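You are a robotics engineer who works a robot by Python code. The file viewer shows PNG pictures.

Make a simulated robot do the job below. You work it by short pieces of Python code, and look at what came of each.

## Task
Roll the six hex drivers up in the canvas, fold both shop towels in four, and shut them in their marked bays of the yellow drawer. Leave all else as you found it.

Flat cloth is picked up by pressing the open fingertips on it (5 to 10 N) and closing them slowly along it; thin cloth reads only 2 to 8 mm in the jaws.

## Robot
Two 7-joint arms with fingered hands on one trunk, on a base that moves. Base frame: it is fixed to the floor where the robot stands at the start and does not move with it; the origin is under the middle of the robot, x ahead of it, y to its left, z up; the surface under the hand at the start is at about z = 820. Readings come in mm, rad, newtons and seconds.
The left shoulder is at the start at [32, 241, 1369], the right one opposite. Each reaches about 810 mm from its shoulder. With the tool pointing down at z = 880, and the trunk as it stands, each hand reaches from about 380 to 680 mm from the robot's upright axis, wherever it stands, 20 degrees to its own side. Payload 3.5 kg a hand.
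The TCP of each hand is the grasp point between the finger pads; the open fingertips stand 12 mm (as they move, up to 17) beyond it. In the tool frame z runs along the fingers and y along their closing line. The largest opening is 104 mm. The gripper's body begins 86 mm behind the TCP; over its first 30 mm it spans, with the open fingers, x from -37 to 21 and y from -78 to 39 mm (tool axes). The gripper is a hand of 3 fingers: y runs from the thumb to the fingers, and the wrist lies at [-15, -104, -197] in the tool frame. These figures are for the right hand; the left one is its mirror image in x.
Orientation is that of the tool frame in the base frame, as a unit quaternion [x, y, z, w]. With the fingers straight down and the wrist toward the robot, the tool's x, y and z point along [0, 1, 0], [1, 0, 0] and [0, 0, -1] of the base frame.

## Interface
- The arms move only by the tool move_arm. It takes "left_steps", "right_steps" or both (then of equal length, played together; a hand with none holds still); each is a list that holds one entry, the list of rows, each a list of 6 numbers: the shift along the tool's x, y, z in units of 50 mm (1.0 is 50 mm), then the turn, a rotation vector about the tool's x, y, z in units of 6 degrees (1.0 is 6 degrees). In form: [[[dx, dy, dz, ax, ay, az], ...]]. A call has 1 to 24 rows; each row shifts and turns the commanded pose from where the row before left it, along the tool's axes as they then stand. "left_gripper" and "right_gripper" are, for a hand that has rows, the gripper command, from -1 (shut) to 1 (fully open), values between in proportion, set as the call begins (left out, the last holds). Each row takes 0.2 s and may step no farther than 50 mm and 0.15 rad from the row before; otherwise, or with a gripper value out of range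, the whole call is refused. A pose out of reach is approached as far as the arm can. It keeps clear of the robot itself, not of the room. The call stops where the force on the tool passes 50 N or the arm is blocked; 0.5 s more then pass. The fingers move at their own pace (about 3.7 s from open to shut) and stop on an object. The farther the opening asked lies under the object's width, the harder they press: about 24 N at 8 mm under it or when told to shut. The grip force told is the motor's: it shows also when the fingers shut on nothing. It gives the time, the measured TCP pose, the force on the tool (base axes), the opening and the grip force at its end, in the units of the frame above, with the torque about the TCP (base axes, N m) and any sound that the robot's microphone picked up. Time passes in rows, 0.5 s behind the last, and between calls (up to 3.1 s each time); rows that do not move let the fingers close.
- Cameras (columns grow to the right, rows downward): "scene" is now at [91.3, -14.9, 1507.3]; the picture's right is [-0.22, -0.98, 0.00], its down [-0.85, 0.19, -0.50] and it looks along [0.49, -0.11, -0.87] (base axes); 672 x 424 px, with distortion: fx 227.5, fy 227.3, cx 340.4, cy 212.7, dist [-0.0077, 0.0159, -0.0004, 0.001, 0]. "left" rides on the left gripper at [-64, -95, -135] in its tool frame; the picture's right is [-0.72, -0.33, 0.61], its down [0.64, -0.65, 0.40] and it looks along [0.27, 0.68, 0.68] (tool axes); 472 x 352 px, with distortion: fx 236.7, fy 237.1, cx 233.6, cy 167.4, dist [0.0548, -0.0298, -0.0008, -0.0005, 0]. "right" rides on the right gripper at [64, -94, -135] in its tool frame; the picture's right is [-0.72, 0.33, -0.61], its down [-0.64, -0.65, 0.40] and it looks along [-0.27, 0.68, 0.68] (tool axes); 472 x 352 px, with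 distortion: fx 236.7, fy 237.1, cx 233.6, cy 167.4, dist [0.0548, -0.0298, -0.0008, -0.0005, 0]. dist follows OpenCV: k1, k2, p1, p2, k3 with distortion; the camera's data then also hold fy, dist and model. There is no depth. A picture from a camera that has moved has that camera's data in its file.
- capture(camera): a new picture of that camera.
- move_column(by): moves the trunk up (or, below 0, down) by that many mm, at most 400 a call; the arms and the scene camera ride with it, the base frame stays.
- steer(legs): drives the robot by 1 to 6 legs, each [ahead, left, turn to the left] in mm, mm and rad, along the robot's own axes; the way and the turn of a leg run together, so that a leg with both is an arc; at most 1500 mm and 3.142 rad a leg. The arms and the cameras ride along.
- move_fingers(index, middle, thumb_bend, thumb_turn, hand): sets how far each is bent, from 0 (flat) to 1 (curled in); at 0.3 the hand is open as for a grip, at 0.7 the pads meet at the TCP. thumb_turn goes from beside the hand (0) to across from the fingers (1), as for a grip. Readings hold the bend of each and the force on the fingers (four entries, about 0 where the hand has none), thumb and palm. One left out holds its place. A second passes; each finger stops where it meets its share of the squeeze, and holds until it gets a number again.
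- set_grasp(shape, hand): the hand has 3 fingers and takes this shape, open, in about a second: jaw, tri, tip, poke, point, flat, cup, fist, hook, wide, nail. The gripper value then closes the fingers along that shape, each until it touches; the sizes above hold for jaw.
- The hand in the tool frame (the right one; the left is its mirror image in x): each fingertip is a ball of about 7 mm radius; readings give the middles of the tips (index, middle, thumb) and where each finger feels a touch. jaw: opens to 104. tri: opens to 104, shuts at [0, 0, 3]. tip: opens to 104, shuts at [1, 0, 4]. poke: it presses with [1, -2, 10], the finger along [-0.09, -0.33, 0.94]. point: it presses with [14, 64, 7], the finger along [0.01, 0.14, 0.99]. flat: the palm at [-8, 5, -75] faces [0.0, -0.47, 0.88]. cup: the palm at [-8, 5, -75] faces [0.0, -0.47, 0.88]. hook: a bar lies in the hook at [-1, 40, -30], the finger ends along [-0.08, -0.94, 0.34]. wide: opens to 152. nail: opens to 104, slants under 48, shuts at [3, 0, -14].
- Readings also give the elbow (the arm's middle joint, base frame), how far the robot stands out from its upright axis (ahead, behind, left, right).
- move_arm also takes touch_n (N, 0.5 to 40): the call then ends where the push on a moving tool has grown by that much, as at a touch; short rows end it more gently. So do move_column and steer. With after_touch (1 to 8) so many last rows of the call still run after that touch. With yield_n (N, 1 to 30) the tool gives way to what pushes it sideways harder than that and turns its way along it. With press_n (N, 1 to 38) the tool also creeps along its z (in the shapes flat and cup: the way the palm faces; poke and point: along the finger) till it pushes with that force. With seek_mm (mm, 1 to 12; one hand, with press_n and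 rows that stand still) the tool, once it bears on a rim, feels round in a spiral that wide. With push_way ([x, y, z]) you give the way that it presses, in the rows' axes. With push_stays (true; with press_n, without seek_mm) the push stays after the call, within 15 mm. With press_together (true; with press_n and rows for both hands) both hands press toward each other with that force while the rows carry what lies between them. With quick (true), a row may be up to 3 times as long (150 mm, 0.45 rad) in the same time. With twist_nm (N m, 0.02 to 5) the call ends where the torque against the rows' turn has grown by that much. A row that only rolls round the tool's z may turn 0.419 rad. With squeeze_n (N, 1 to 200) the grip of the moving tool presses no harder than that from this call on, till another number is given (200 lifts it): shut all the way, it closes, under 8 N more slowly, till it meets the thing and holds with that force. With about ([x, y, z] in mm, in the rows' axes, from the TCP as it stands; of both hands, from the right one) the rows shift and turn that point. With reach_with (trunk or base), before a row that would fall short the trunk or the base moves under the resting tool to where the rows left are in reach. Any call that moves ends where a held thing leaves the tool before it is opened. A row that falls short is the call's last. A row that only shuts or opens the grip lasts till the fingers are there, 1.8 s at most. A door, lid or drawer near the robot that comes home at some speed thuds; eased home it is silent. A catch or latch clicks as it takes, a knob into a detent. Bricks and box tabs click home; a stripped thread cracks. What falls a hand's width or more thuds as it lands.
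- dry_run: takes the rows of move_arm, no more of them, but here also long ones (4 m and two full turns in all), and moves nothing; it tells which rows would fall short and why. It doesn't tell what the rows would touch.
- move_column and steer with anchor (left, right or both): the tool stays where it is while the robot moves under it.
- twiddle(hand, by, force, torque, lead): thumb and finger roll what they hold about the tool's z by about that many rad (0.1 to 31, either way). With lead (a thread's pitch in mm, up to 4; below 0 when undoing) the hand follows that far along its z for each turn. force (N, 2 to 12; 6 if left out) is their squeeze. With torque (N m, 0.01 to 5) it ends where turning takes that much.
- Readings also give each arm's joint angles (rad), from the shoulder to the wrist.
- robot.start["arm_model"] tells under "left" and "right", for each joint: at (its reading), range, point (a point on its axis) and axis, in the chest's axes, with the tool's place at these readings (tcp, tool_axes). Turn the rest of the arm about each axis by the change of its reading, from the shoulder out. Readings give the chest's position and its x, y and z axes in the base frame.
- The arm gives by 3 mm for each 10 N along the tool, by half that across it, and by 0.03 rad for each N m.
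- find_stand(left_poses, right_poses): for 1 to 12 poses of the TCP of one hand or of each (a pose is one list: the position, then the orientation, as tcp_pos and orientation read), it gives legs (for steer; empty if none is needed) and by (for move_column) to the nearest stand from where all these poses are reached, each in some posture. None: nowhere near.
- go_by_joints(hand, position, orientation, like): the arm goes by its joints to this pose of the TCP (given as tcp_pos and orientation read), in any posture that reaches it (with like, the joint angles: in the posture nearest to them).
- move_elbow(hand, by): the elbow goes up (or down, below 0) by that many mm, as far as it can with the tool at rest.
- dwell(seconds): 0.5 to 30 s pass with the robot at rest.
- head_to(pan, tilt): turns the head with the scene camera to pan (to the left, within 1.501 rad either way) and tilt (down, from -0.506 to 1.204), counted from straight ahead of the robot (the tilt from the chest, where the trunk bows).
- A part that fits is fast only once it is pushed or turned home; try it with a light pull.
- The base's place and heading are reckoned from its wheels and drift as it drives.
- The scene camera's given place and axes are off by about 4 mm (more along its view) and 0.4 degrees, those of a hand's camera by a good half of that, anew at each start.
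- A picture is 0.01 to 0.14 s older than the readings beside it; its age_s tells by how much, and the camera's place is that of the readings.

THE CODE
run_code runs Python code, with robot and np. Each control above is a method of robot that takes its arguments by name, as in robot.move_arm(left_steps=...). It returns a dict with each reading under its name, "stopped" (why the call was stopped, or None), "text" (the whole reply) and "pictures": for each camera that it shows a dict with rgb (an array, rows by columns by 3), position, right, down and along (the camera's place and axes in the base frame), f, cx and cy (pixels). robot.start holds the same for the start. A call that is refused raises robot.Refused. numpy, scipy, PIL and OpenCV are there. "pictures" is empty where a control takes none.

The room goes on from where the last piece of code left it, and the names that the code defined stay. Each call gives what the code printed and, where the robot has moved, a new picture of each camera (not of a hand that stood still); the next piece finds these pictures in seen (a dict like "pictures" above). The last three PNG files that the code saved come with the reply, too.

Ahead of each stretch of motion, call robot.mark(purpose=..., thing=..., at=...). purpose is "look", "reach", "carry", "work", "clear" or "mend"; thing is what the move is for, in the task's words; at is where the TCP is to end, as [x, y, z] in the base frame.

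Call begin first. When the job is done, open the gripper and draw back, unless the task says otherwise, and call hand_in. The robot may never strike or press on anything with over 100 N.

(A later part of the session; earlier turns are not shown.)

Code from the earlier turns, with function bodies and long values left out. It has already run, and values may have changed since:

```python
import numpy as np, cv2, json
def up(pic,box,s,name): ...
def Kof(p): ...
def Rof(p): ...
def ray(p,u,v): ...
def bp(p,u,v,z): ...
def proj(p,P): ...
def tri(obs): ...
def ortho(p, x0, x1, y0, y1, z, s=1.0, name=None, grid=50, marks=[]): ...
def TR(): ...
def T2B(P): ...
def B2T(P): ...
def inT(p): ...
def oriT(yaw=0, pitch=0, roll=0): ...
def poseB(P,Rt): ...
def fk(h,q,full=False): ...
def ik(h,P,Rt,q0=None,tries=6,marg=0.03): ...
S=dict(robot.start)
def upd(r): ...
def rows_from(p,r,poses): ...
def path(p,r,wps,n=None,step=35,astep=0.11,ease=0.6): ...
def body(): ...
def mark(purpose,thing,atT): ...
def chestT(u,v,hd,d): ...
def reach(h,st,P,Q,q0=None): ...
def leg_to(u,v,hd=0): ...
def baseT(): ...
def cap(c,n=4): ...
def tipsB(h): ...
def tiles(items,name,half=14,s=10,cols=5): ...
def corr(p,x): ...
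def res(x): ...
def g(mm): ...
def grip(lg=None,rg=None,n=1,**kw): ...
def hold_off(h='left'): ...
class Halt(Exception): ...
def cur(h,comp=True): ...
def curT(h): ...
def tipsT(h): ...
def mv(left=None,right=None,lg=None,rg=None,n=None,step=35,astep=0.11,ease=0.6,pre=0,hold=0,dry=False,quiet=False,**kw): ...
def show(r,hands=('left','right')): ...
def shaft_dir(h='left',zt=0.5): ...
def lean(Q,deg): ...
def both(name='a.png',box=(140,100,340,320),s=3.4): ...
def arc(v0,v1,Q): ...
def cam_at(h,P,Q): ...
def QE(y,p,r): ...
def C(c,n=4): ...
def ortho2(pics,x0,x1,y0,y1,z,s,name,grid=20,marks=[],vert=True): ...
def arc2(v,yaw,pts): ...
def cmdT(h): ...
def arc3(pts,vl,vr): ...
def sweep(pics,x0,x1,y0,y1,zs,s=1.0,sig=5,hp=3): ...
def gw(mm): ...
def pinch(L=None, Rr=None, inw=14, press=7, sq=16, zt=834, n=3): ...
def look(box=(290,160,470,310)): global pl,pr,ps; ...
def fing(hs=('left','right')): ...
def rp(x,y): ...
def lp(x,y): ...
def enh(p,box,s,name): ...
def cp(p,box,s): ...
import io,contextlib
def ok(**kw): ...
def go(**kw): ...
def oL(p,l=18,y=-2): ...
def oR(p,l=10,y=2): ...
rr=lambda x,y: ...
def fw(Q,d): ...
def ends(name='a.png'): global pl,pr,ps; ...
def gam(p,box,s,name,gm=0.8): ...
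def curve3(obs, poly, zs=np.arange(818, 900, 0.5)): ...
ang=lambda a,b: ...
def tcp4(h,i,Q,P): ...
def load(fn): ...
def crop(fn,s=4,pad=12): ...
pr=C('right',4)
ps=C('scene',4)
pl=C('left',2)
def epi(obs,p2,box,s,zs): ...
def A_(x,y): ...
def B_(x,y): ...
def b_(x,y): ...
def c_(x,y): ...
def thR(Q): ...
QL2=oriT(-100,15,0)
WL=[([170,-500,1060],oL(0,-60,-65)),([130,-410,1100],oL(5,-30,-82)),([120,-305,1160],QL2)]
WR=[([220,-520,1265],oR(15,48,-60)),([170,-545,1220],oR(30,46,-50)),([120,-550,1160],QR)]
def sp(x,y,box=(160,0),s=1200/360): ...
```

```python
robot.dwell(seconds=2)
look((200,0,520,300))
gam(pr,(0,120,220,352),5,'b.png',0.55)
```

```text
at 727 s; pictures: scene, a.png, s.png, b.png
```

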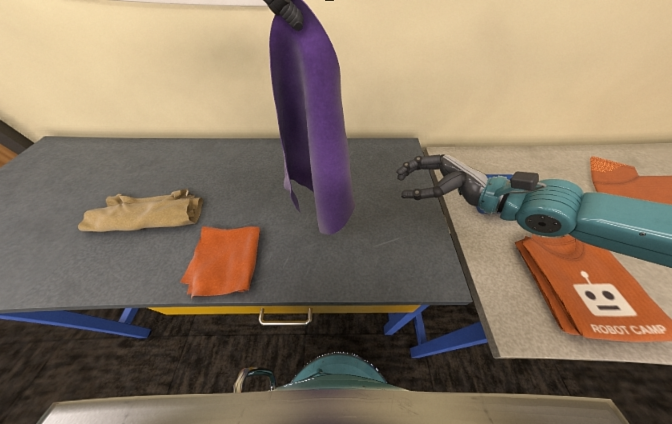

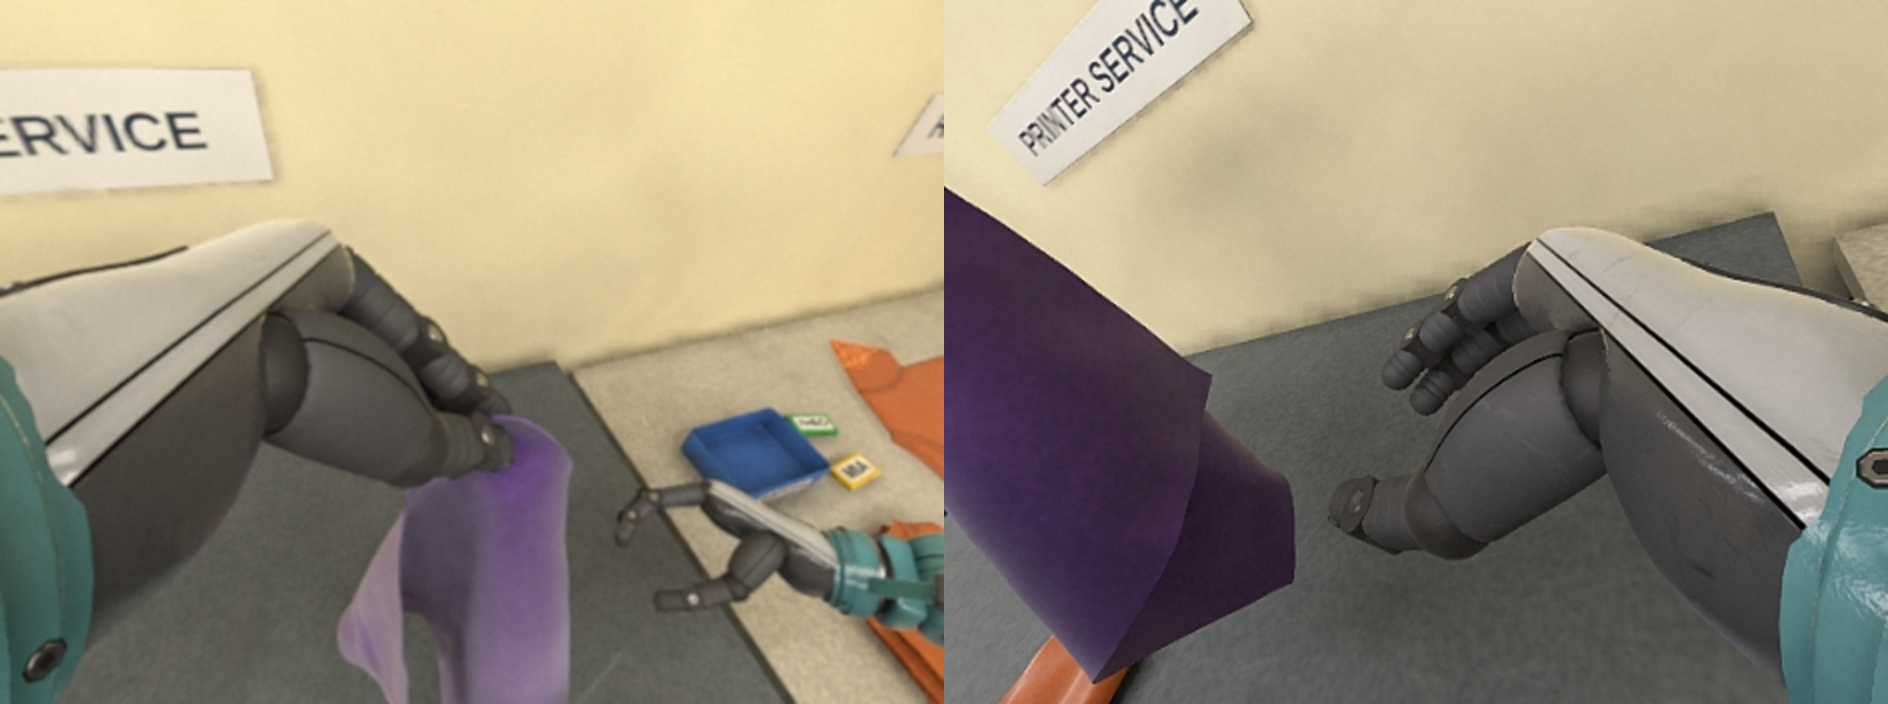

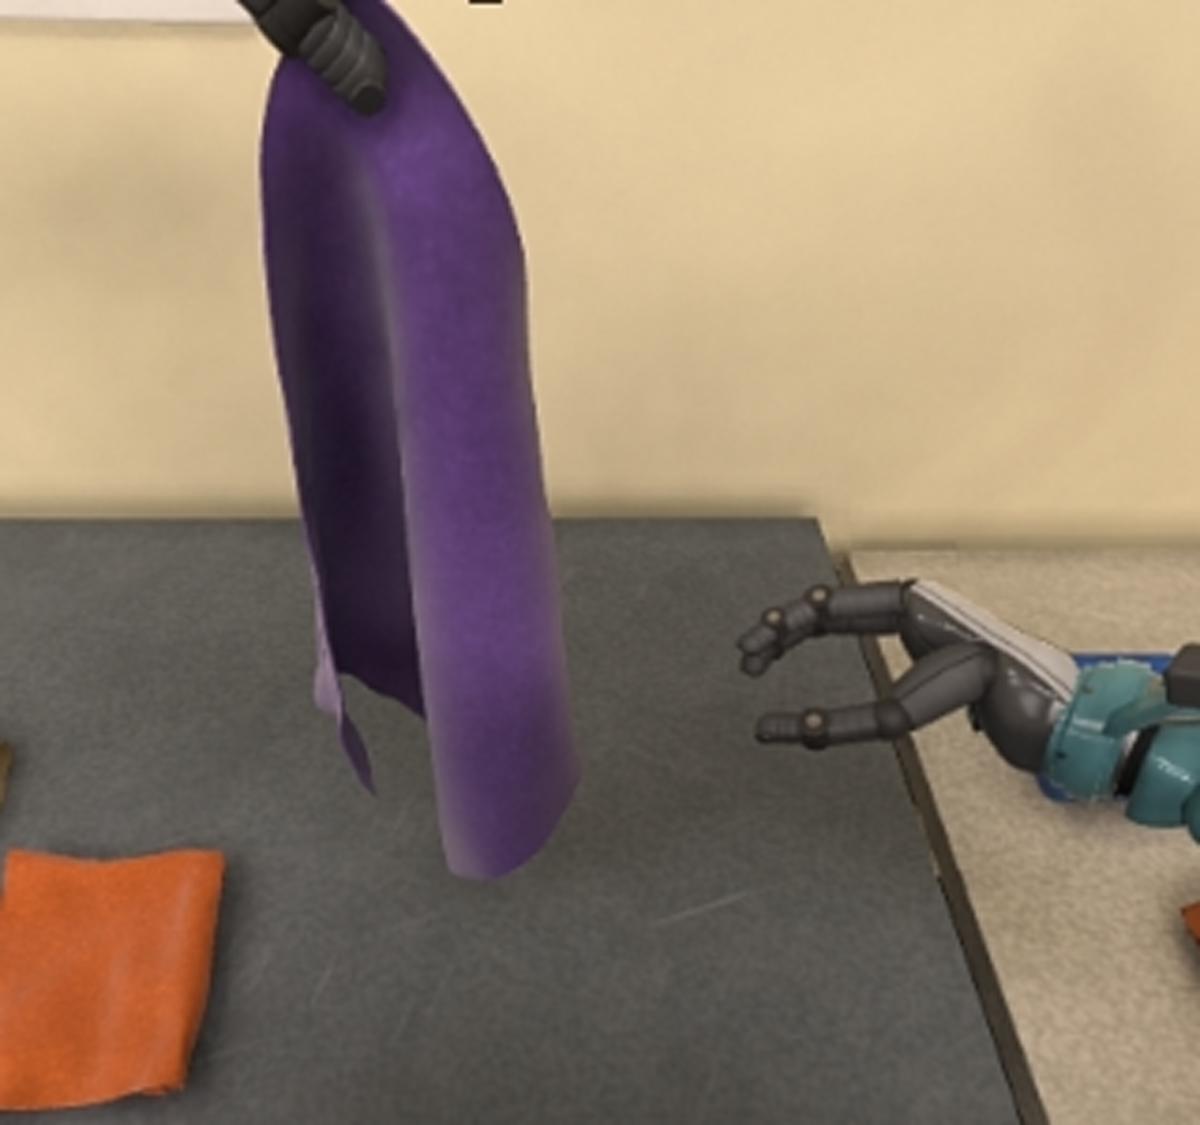

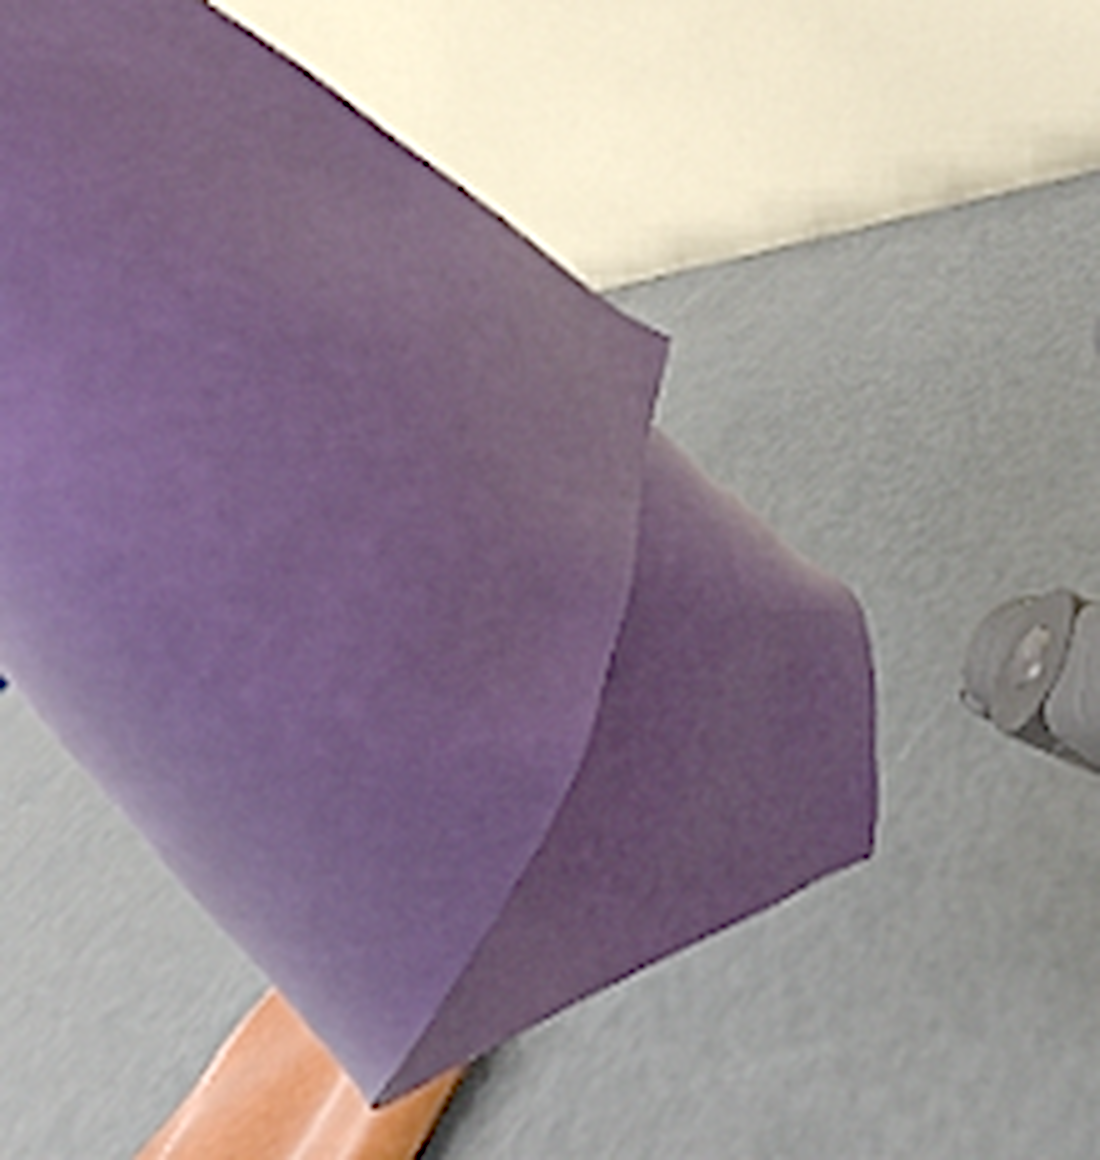

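```python
mark('reach','purple shop towel corner',[170,-450,1000])
go(left=[([165,-395,1265],oL(0,40,-62))],right=[([185,-560,1010],oR(0,72,22))],n=14,ease=0.8,hold=6,rg=gw(40))
look((200,0,520,300))
gam(pr,(0,120,260,352),5,'b.png',0.55)
```

```text
L [ 165.1 -395.2 1264.8] ypr [-61.6  -0.  -40.3] F [-3.1 -0.2  2. ] gap 0.0 grip 13.7 q [1.9, 0.5, -1.14, 1.32, 2.3, -1.47, 0.21]
R [ 185.  -559.8 1009.9] ypr [22.1 -0.6 72.2] F [2.5 0.1 3.3] gap 38.6 grip 0.1 q [1.83, 1.02, -2.22, 1.78, 0.39, 0.57, 2.3]
at 731 s; pictures: scene, right, left, a.png, s.png, b.png
```

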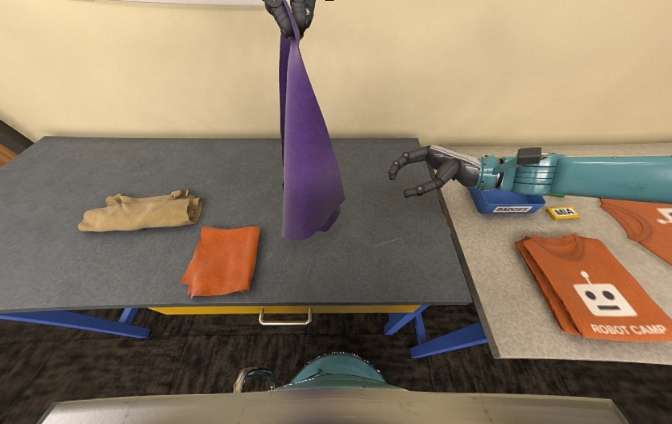

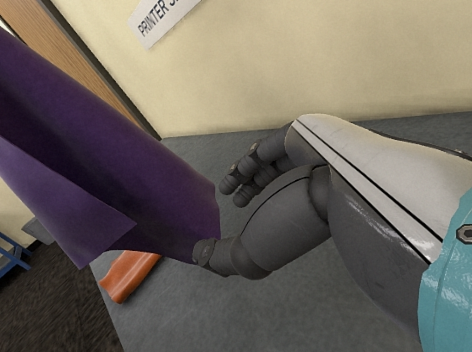

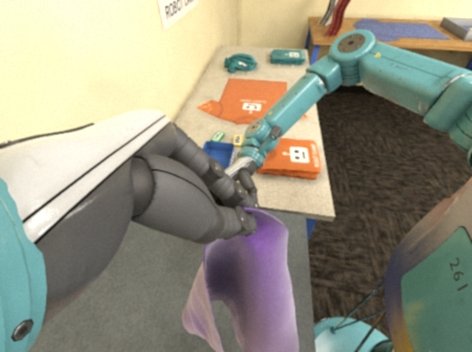

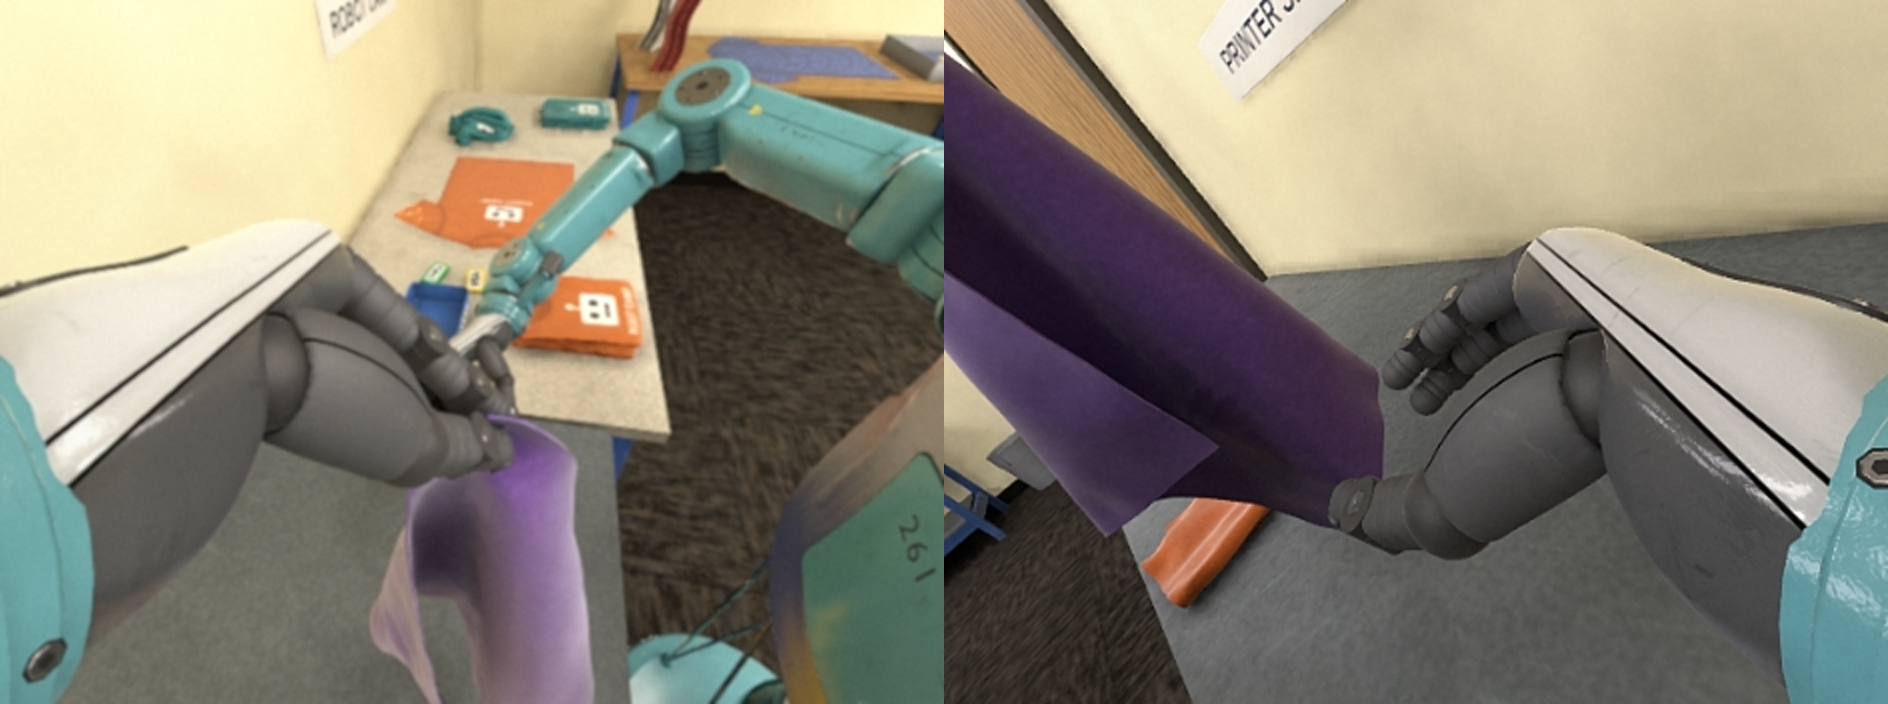

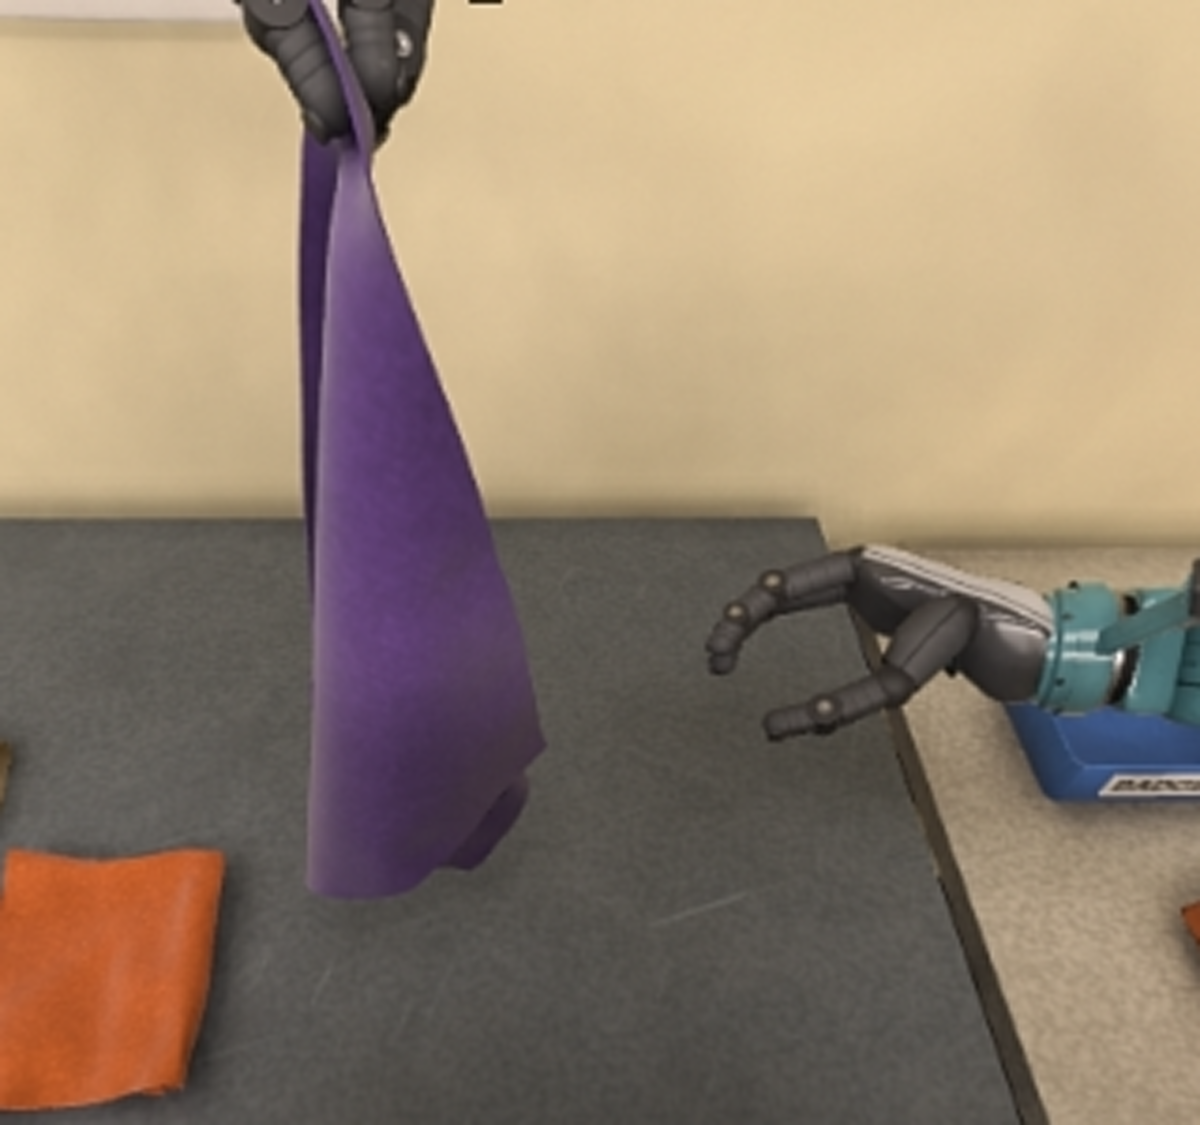

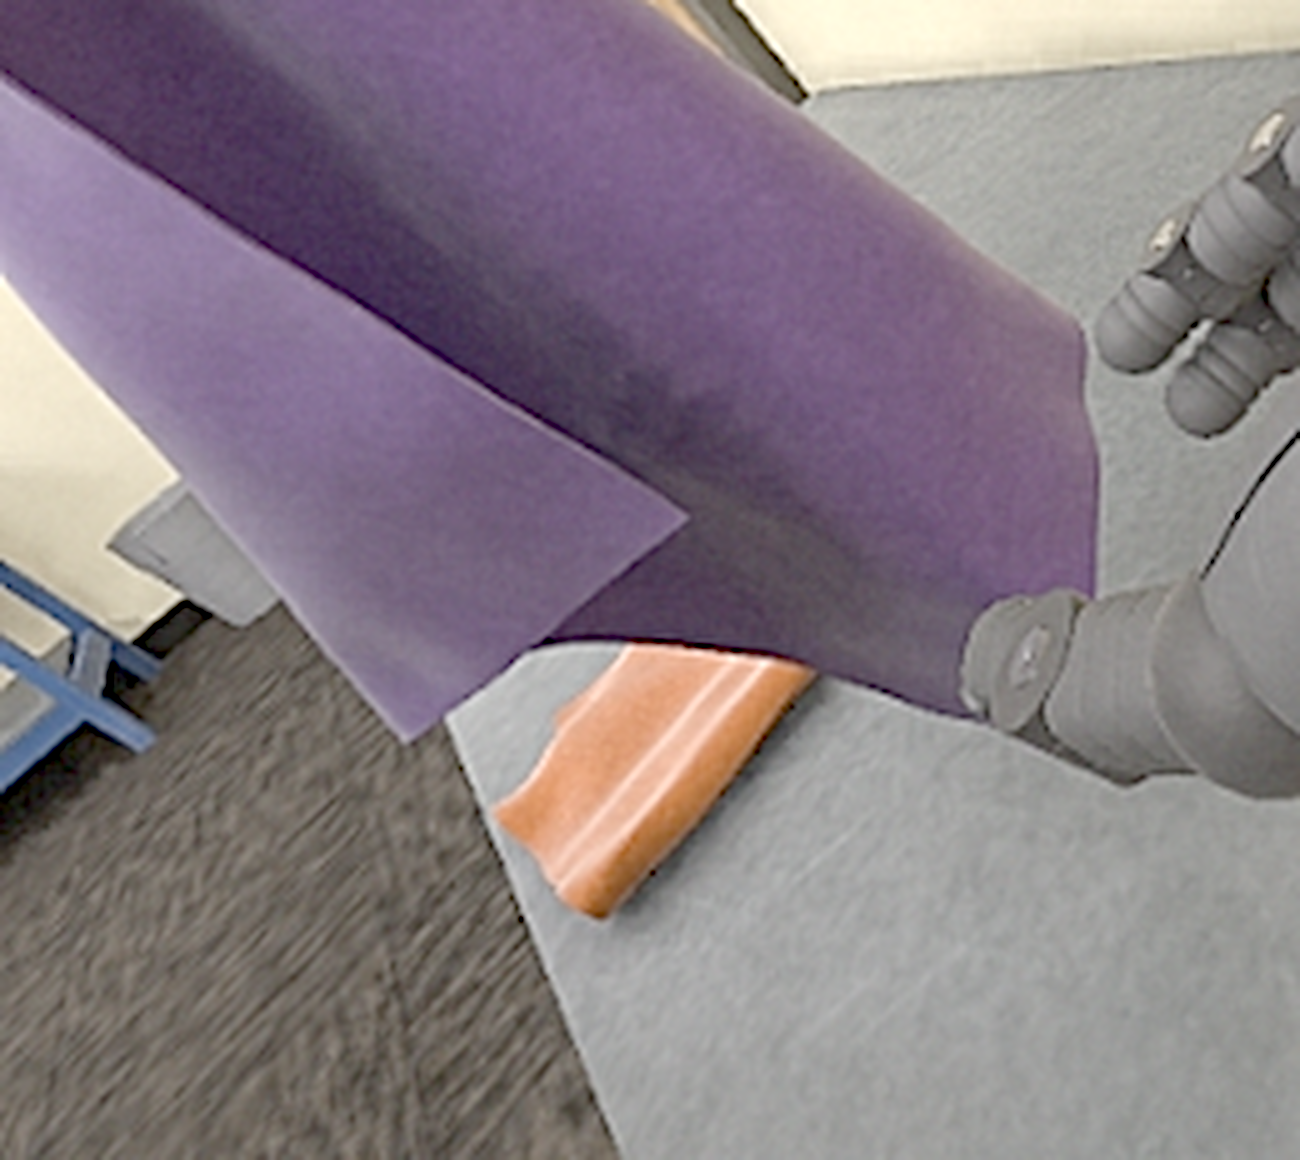

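```python
def sp(x,y,box=(200,0),s=3.75): return (ps,box[0]+(x+.5)/s-.5,box[1]+(y+.5)/s-.5)
def b_(x,y): return (pr,0+(x+.5)/5-.5,120+(y+.5)/5-.5)
print(tri([sp(547,745),b_(689,517)]))
edge=[sp(547,745),sp(535,690),sp(517,620),sp(495,545),sp(470,470),sp(440,385)]
for x,y in ((600,457),(480,385),(300,268)): print('edge',curve3(b_(x,y),edge,zs=np.arange(950,1200,.5)))
hem=[sp(547,745),sp(525,770),sp(490,810),sp(460,848),sp(430,872),sp(400,893),sp(350,897)]
for x,y in ((630,565),(545,635),(445,712)): print('hem',curve3(b_(x,y),hem,zs=np.arange(920,1050,.5)))
print('diag',curve3(sp(470,869),[b_(900,700),b_(970,720),b_(1080,740)],zs=np.arange(830,1050,.5)))
print(S['right_joint angles'])
```

```text
(array([ 144.2, -451. , 1008.4]), [[-0.0, -0.1], [-0.0, 0.2]])
edge (array([ 141.5, -447.9, 1029.5]), 0.07)
edge (array([ 136.9, -445.4, 1054.5]), 0.44)
edge (array([ 131.9, -440.9, 1088.5]), 1.09)
hem (array([ 130.7, -440.3, 1005.5]), 0.11)
hem (array([ 109.9, -422.5, 1000. ]), 0.05)
hem (array([  85. , -401.3,  994.5]), 0.01)
diag (array([ 173.6, -403.1,  840.5]), 1.96)
[1.827, 1.016, -2.22, 1.784, 0.386, 0.572, 2.295]
at 731 s; pictures: none, as the robot has not moved
```

```python
QG=oR(0,75,38)
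mark('reach','purple shop towel corner',[132,-441,1021])
go(right=[([172,-487,1024],oR(0,74,35)),([132,-441,1021],QG)],n=8)
look((270,100,430,260))
gam(pr,(60,120,300,330),5,'b.png',0.55)
P,Q=curT('right')
for t in ([6,0,4],[-11,0,4],[0,0,3]):
    X=P+Q.apply(t); print(X.round(0),((proj(pr,X)[0]-[60,120]+.5)*5).round(0))
```

```text
R [ 132.4 -441.1 1021.5] ypr [38.3  0.1 75. ] F [ 2.2 -0.9  3.8] gap 38.6 grip 0.1 q [1.77, 0.73, -2.13, 1.8, 0.4, 0.56, 2.33]
[ 129. -437. 1026.] [783. 463.]
[ 132. -440. 1010.] [864. 529.]
[ 131. -439. 1021.] [816. 485.]
at 734 s; pictures: scene, right, a.png, s.png, b.png
```

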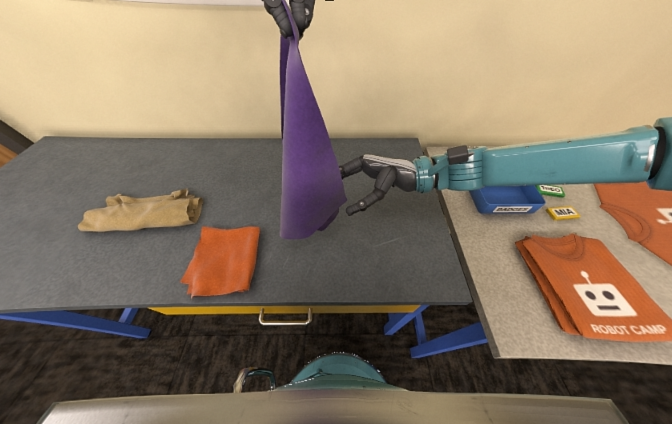

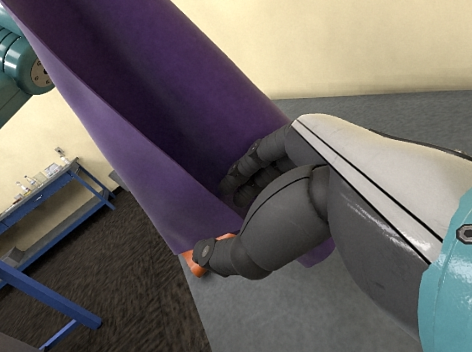

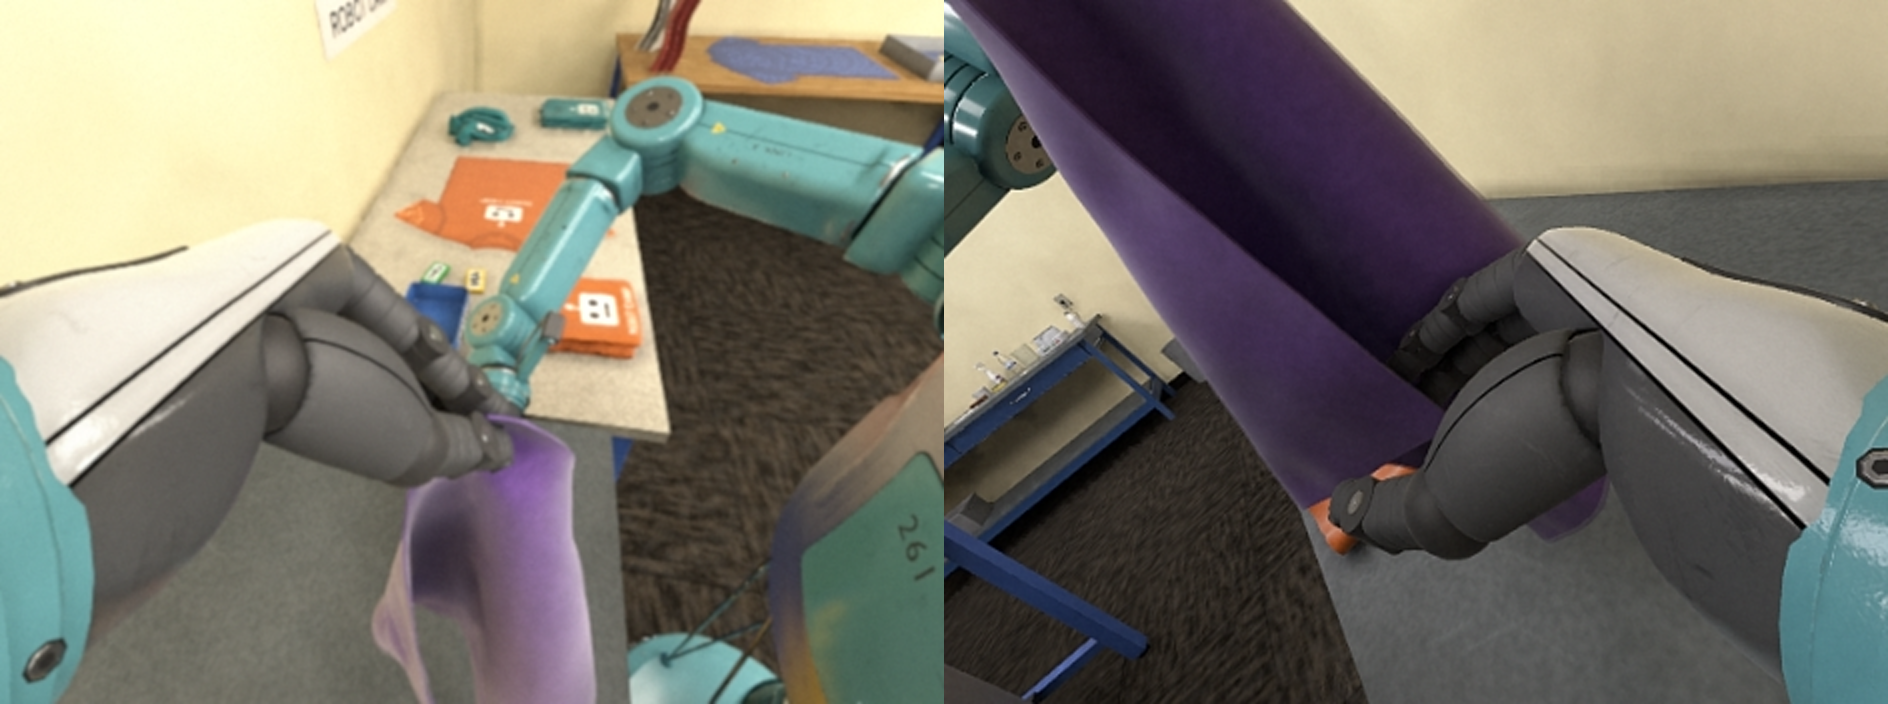

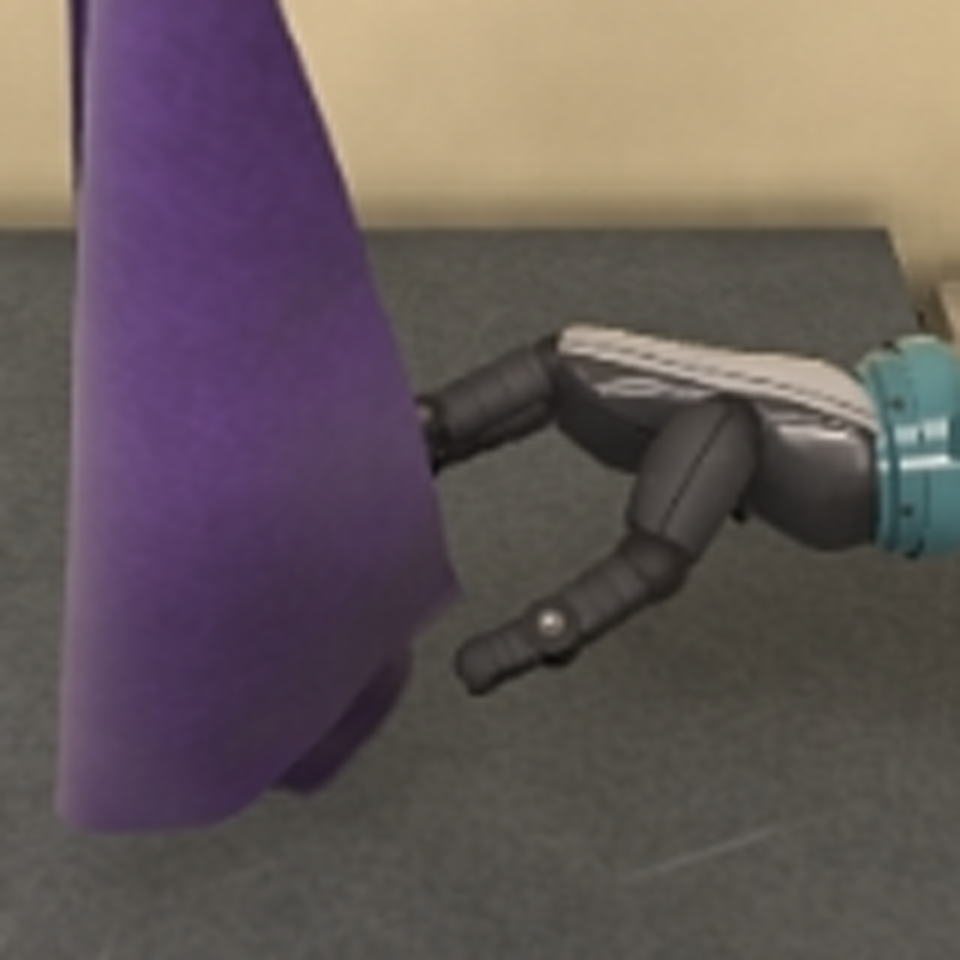

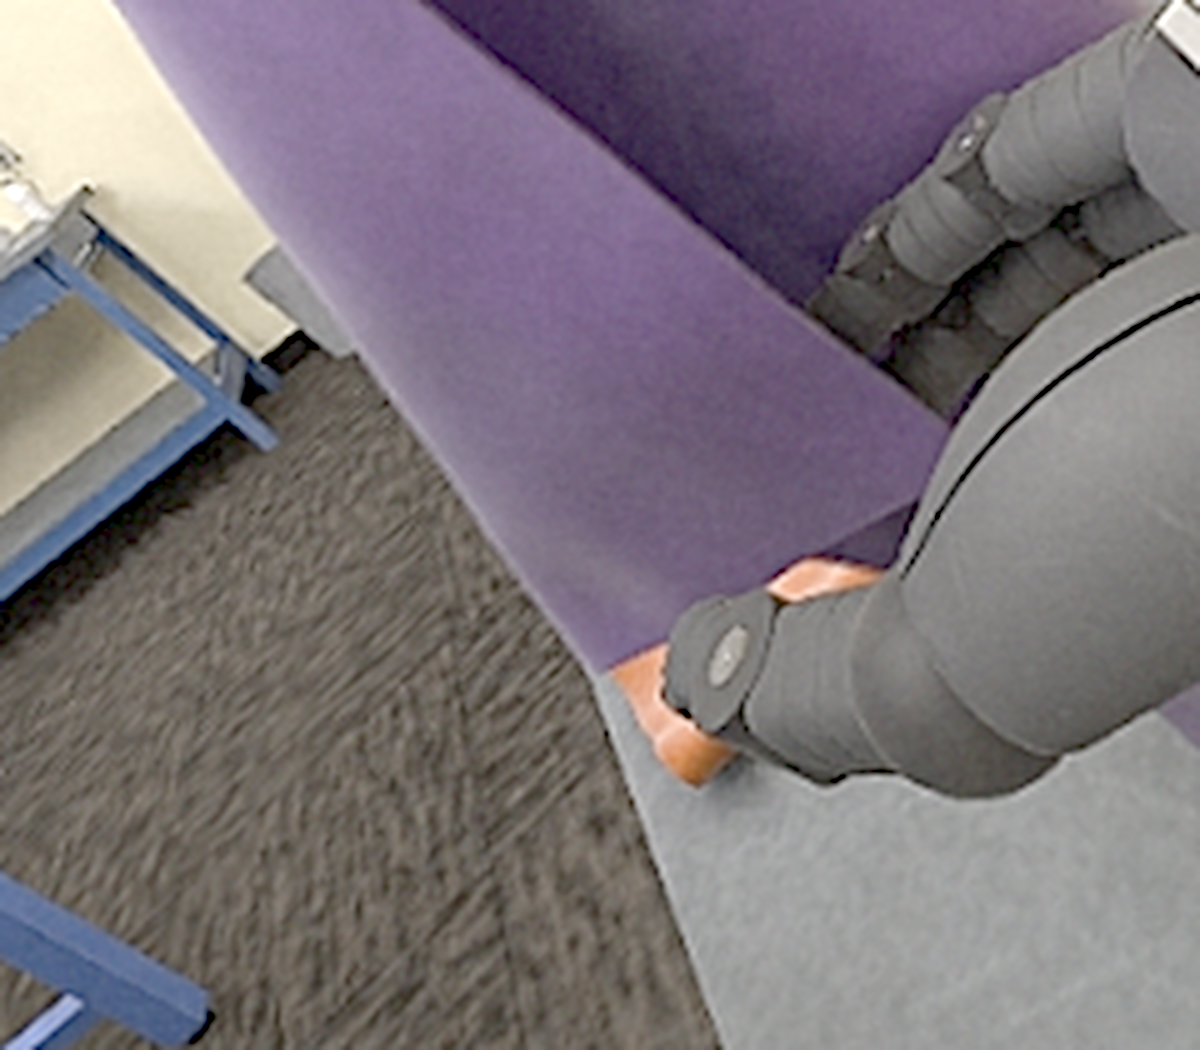

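```python
mv(right=[([131,-440,1023],QG)],rg=-1,n=2,hold=6,squeeze_n=14); print(S['right_fingertips'])
WL=[([140,-360,1235],oL(0,45,-40)),([115,-320,1190],oL(0,50,-15)),([100,-305,1150],oL(0,55,0))]
WR=[([125,-490,1045],oR(0,55,25)),([110,-535,1095],oR(0,32,10)),([100,-555,1150],oR(0,10,0))]
a=path(*cur('left'),[(T2B(p),TR()*q) for p,q in WL],14,35,.11,.6); b=path(*cur('right'),[(T2B(p),TR()*q) for p,q in WR],14,35,.11,.6)
D=[int(np.linalg.norm(x[0]-y[0])) for x,y in zip(a,b)]; print(D); assert max(D)<256
mark('work','purple shop towel',[100,-555,1150])
go(left=WL,right=WR,n=14,hold=3)
look((160,0,520,320))
```

```text
R [ 131.7 -440.3 1023.9] ypr [37.8  0.1 74.9] F [ 1.6 -0.8  3.1] gap 0.0 grip 13.9 q [1.78, 0.73, -2.13, 1.82, 0.4, 0.54, 2.32]
[[6.0, 4.3, 4.8], [-11.0, 3.0, 5.2], [0.1, -8.1, 4.0]]
[244, 240, 237, 233, 231, 229, 229, 231, 233, 236, 239, 242, 245, 249]
left hand would fall short: row 16 (row 16: joint 4 at its end (1 is at the shoulder); short by 11.0 mm and 0.07 rad; the last pose is in reach with the trunk moved by -100.0 mm; with reach_with the robot looks for a place from which the rows are in reach)
Traceback (most recent call last):
  File "code254", line 7, in <module>
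    go(left=WL,right=WR,n=14,hold=3)
    ~~^^^^^^^^^^^^^^^^^^^^^^^^^^^^^^
  File "code121", line 10, in go
    ok(**kw); return mv(**kw)
    ~~^^^^^^
  File "code121", line 8, in ok
    print(r['text'].split('\n')[0]); raise Halt('dry')
                                     ^^^^^^^^^^^^^^^^^
Halt: dry
at 739 s; pictures: scene, right
```

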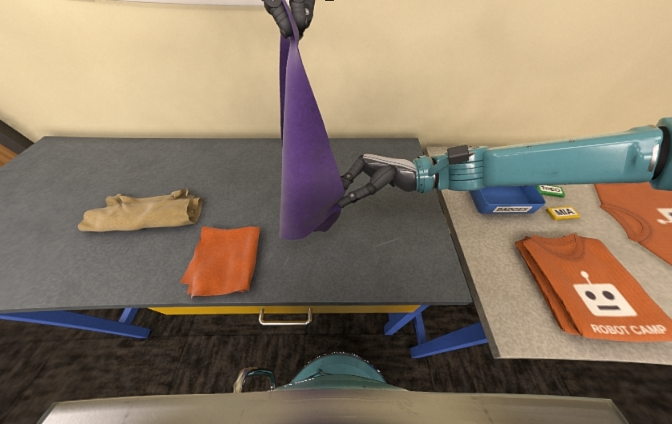

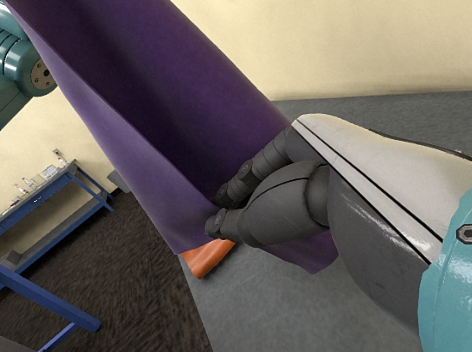

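```python
QL3=oL(20,55,0); QR3=oR(20,10,0)
WL=[([140,-360,1235],oL(7,45,-40)),([115,-320,1190],oL(14,50,-15)),([100,-305,1150],QL3)]
WR=[([125,-490,1045],oR(7,55,25)),([110,-535,1095],oR(14,32,10)),([100,-555,1150],QR3)]
go(left=WL,right=WR,n=14,hold=3)
look((160,0,520,320))
```

```text
right hand would fall short: row 7, 8, 9, 10, 11, 12, 13, 14, 15 (row 7: joint 3, 7 at its end (1 is at the shoulder); short by 12.0 mm and 0.07 rad; another posture of the arm reaches the last pose; with reach_with the robot looks for a place from which the rows are in reach)
Traceback (most recent call last):
  File "code255", line 4, in <module>
    go(left=WL,right=WR,n=14,hold=3)
    ~~^^^^^^^^^^^^^^^^^^^^^^^^^^^^^^
  File "code121", line 10, in go
    ok(**kw); return mv(**kw)
    ~~^^^^^^
  File "code121", line 8, in ok
    print(r['text'].split('\n')[0]); raise Halt('dry')
                                     ^^^^^^^^^^^^^^^^^
Halt: dry
at 741 s; pictures: scene
```

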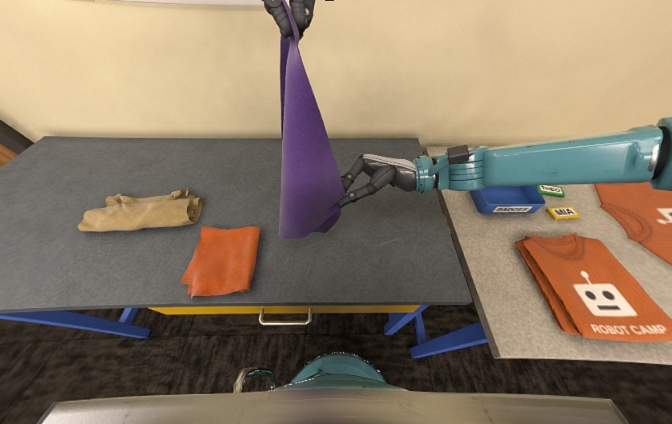

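```python
def dry(n=16,**kw):
    f=io.StringIO()
    with contextlib.redirect_stdout(f): r=mv(**kw,dry=True,n=n)
    print(r['text'].split('\nleft fingertips')[0].split('\nright fingertips')[0])
c1=[([150,-490,1030],oR(0,72,10)),([150,-535,1085],oR(0,55,-5)),([140,-555,1150],oR(10,20,0))]
c2=[([150,-480,1030],oR(-10,70,20)),([150,-535,1085],oR(-10,45,5)),([140,-555,1150],oR(10,15,0))]
c3=[([150,-490,1040],oR(0,55,30)),([150,-535,1085],oR(0,30,20)),([140,-555,1150],oR(10,10,10))]
for c in (c1,c2,c3): dry(right=c)
```

```text
every row is in reach
every row is in reach
right hand would fall short: row 9, 10, 11, 12, 13, 14, 15, 16 (row 9: joint 3, 7 at its end (1 is at the shoulder); short by 14.0 mm and 0.105 rad; another posture of the arm reaches the last pose; with reach_with the robot looks for a place from which the rows are in reach)
at 741 s; pictures: scene
```

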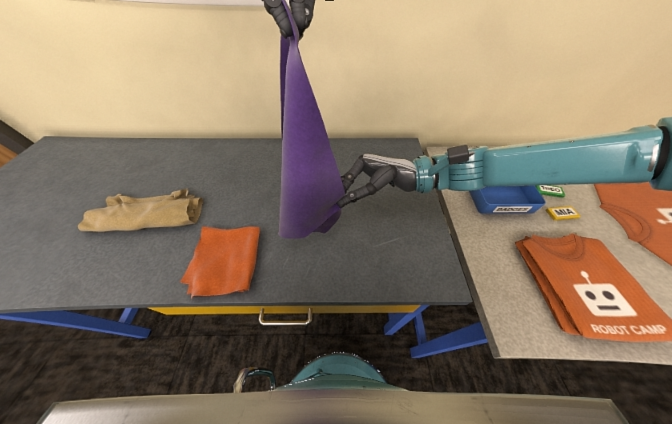

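```python
QL3=oL(10,55,0); QR3=oR(10,15,0)
WL=[([155,-360,1228],oL(3,45,-40)),([145,-320,1185],oL(7,50,-15)),([140,-305,1150],QL3)]
WR=c2
a=path(*cur('left'),[(T2B(p),TR()*q) for p,q in WL],16,35,.11,.6); b=path(*cur('right'),[(T2B(p),TR()*q) for p,q in WR],16,35,.11,.6)
D=[int(np.linalg.norm(x[0]-y[0])) for x,y in zip(a,b)]; print(D); assert max(D)<256
go(left=WL,right=WR,n=16,hold=3)
look((160,0,520,320))
```

```text
[244, 241, 239, 236, 235, 232, 230, 231, 232, 234, 236, 239, 241, 244, 247, 250]
L [ 140.2 -304.3 1150.7] ypr [ -0.3   9.9 -54.5] F [-2.5 -0.7  2.5] gap 0.0 grip 14.3 q [1.79, 1.31, -1.37, 2.34, 1.61, -0.8, 1.54]
R [ 140.6 -555.2 1150.1] ypr [ 0.3 10.3 15.2] F [ 0.7  0.9 -0.4] gap 0.0 grip 13.9 q [2.58, 0.79, -2.01, 2.15, 1.8, -1.09, 1.4]
at 745 s; pictures: scene, right, left, a.png, s.png
```

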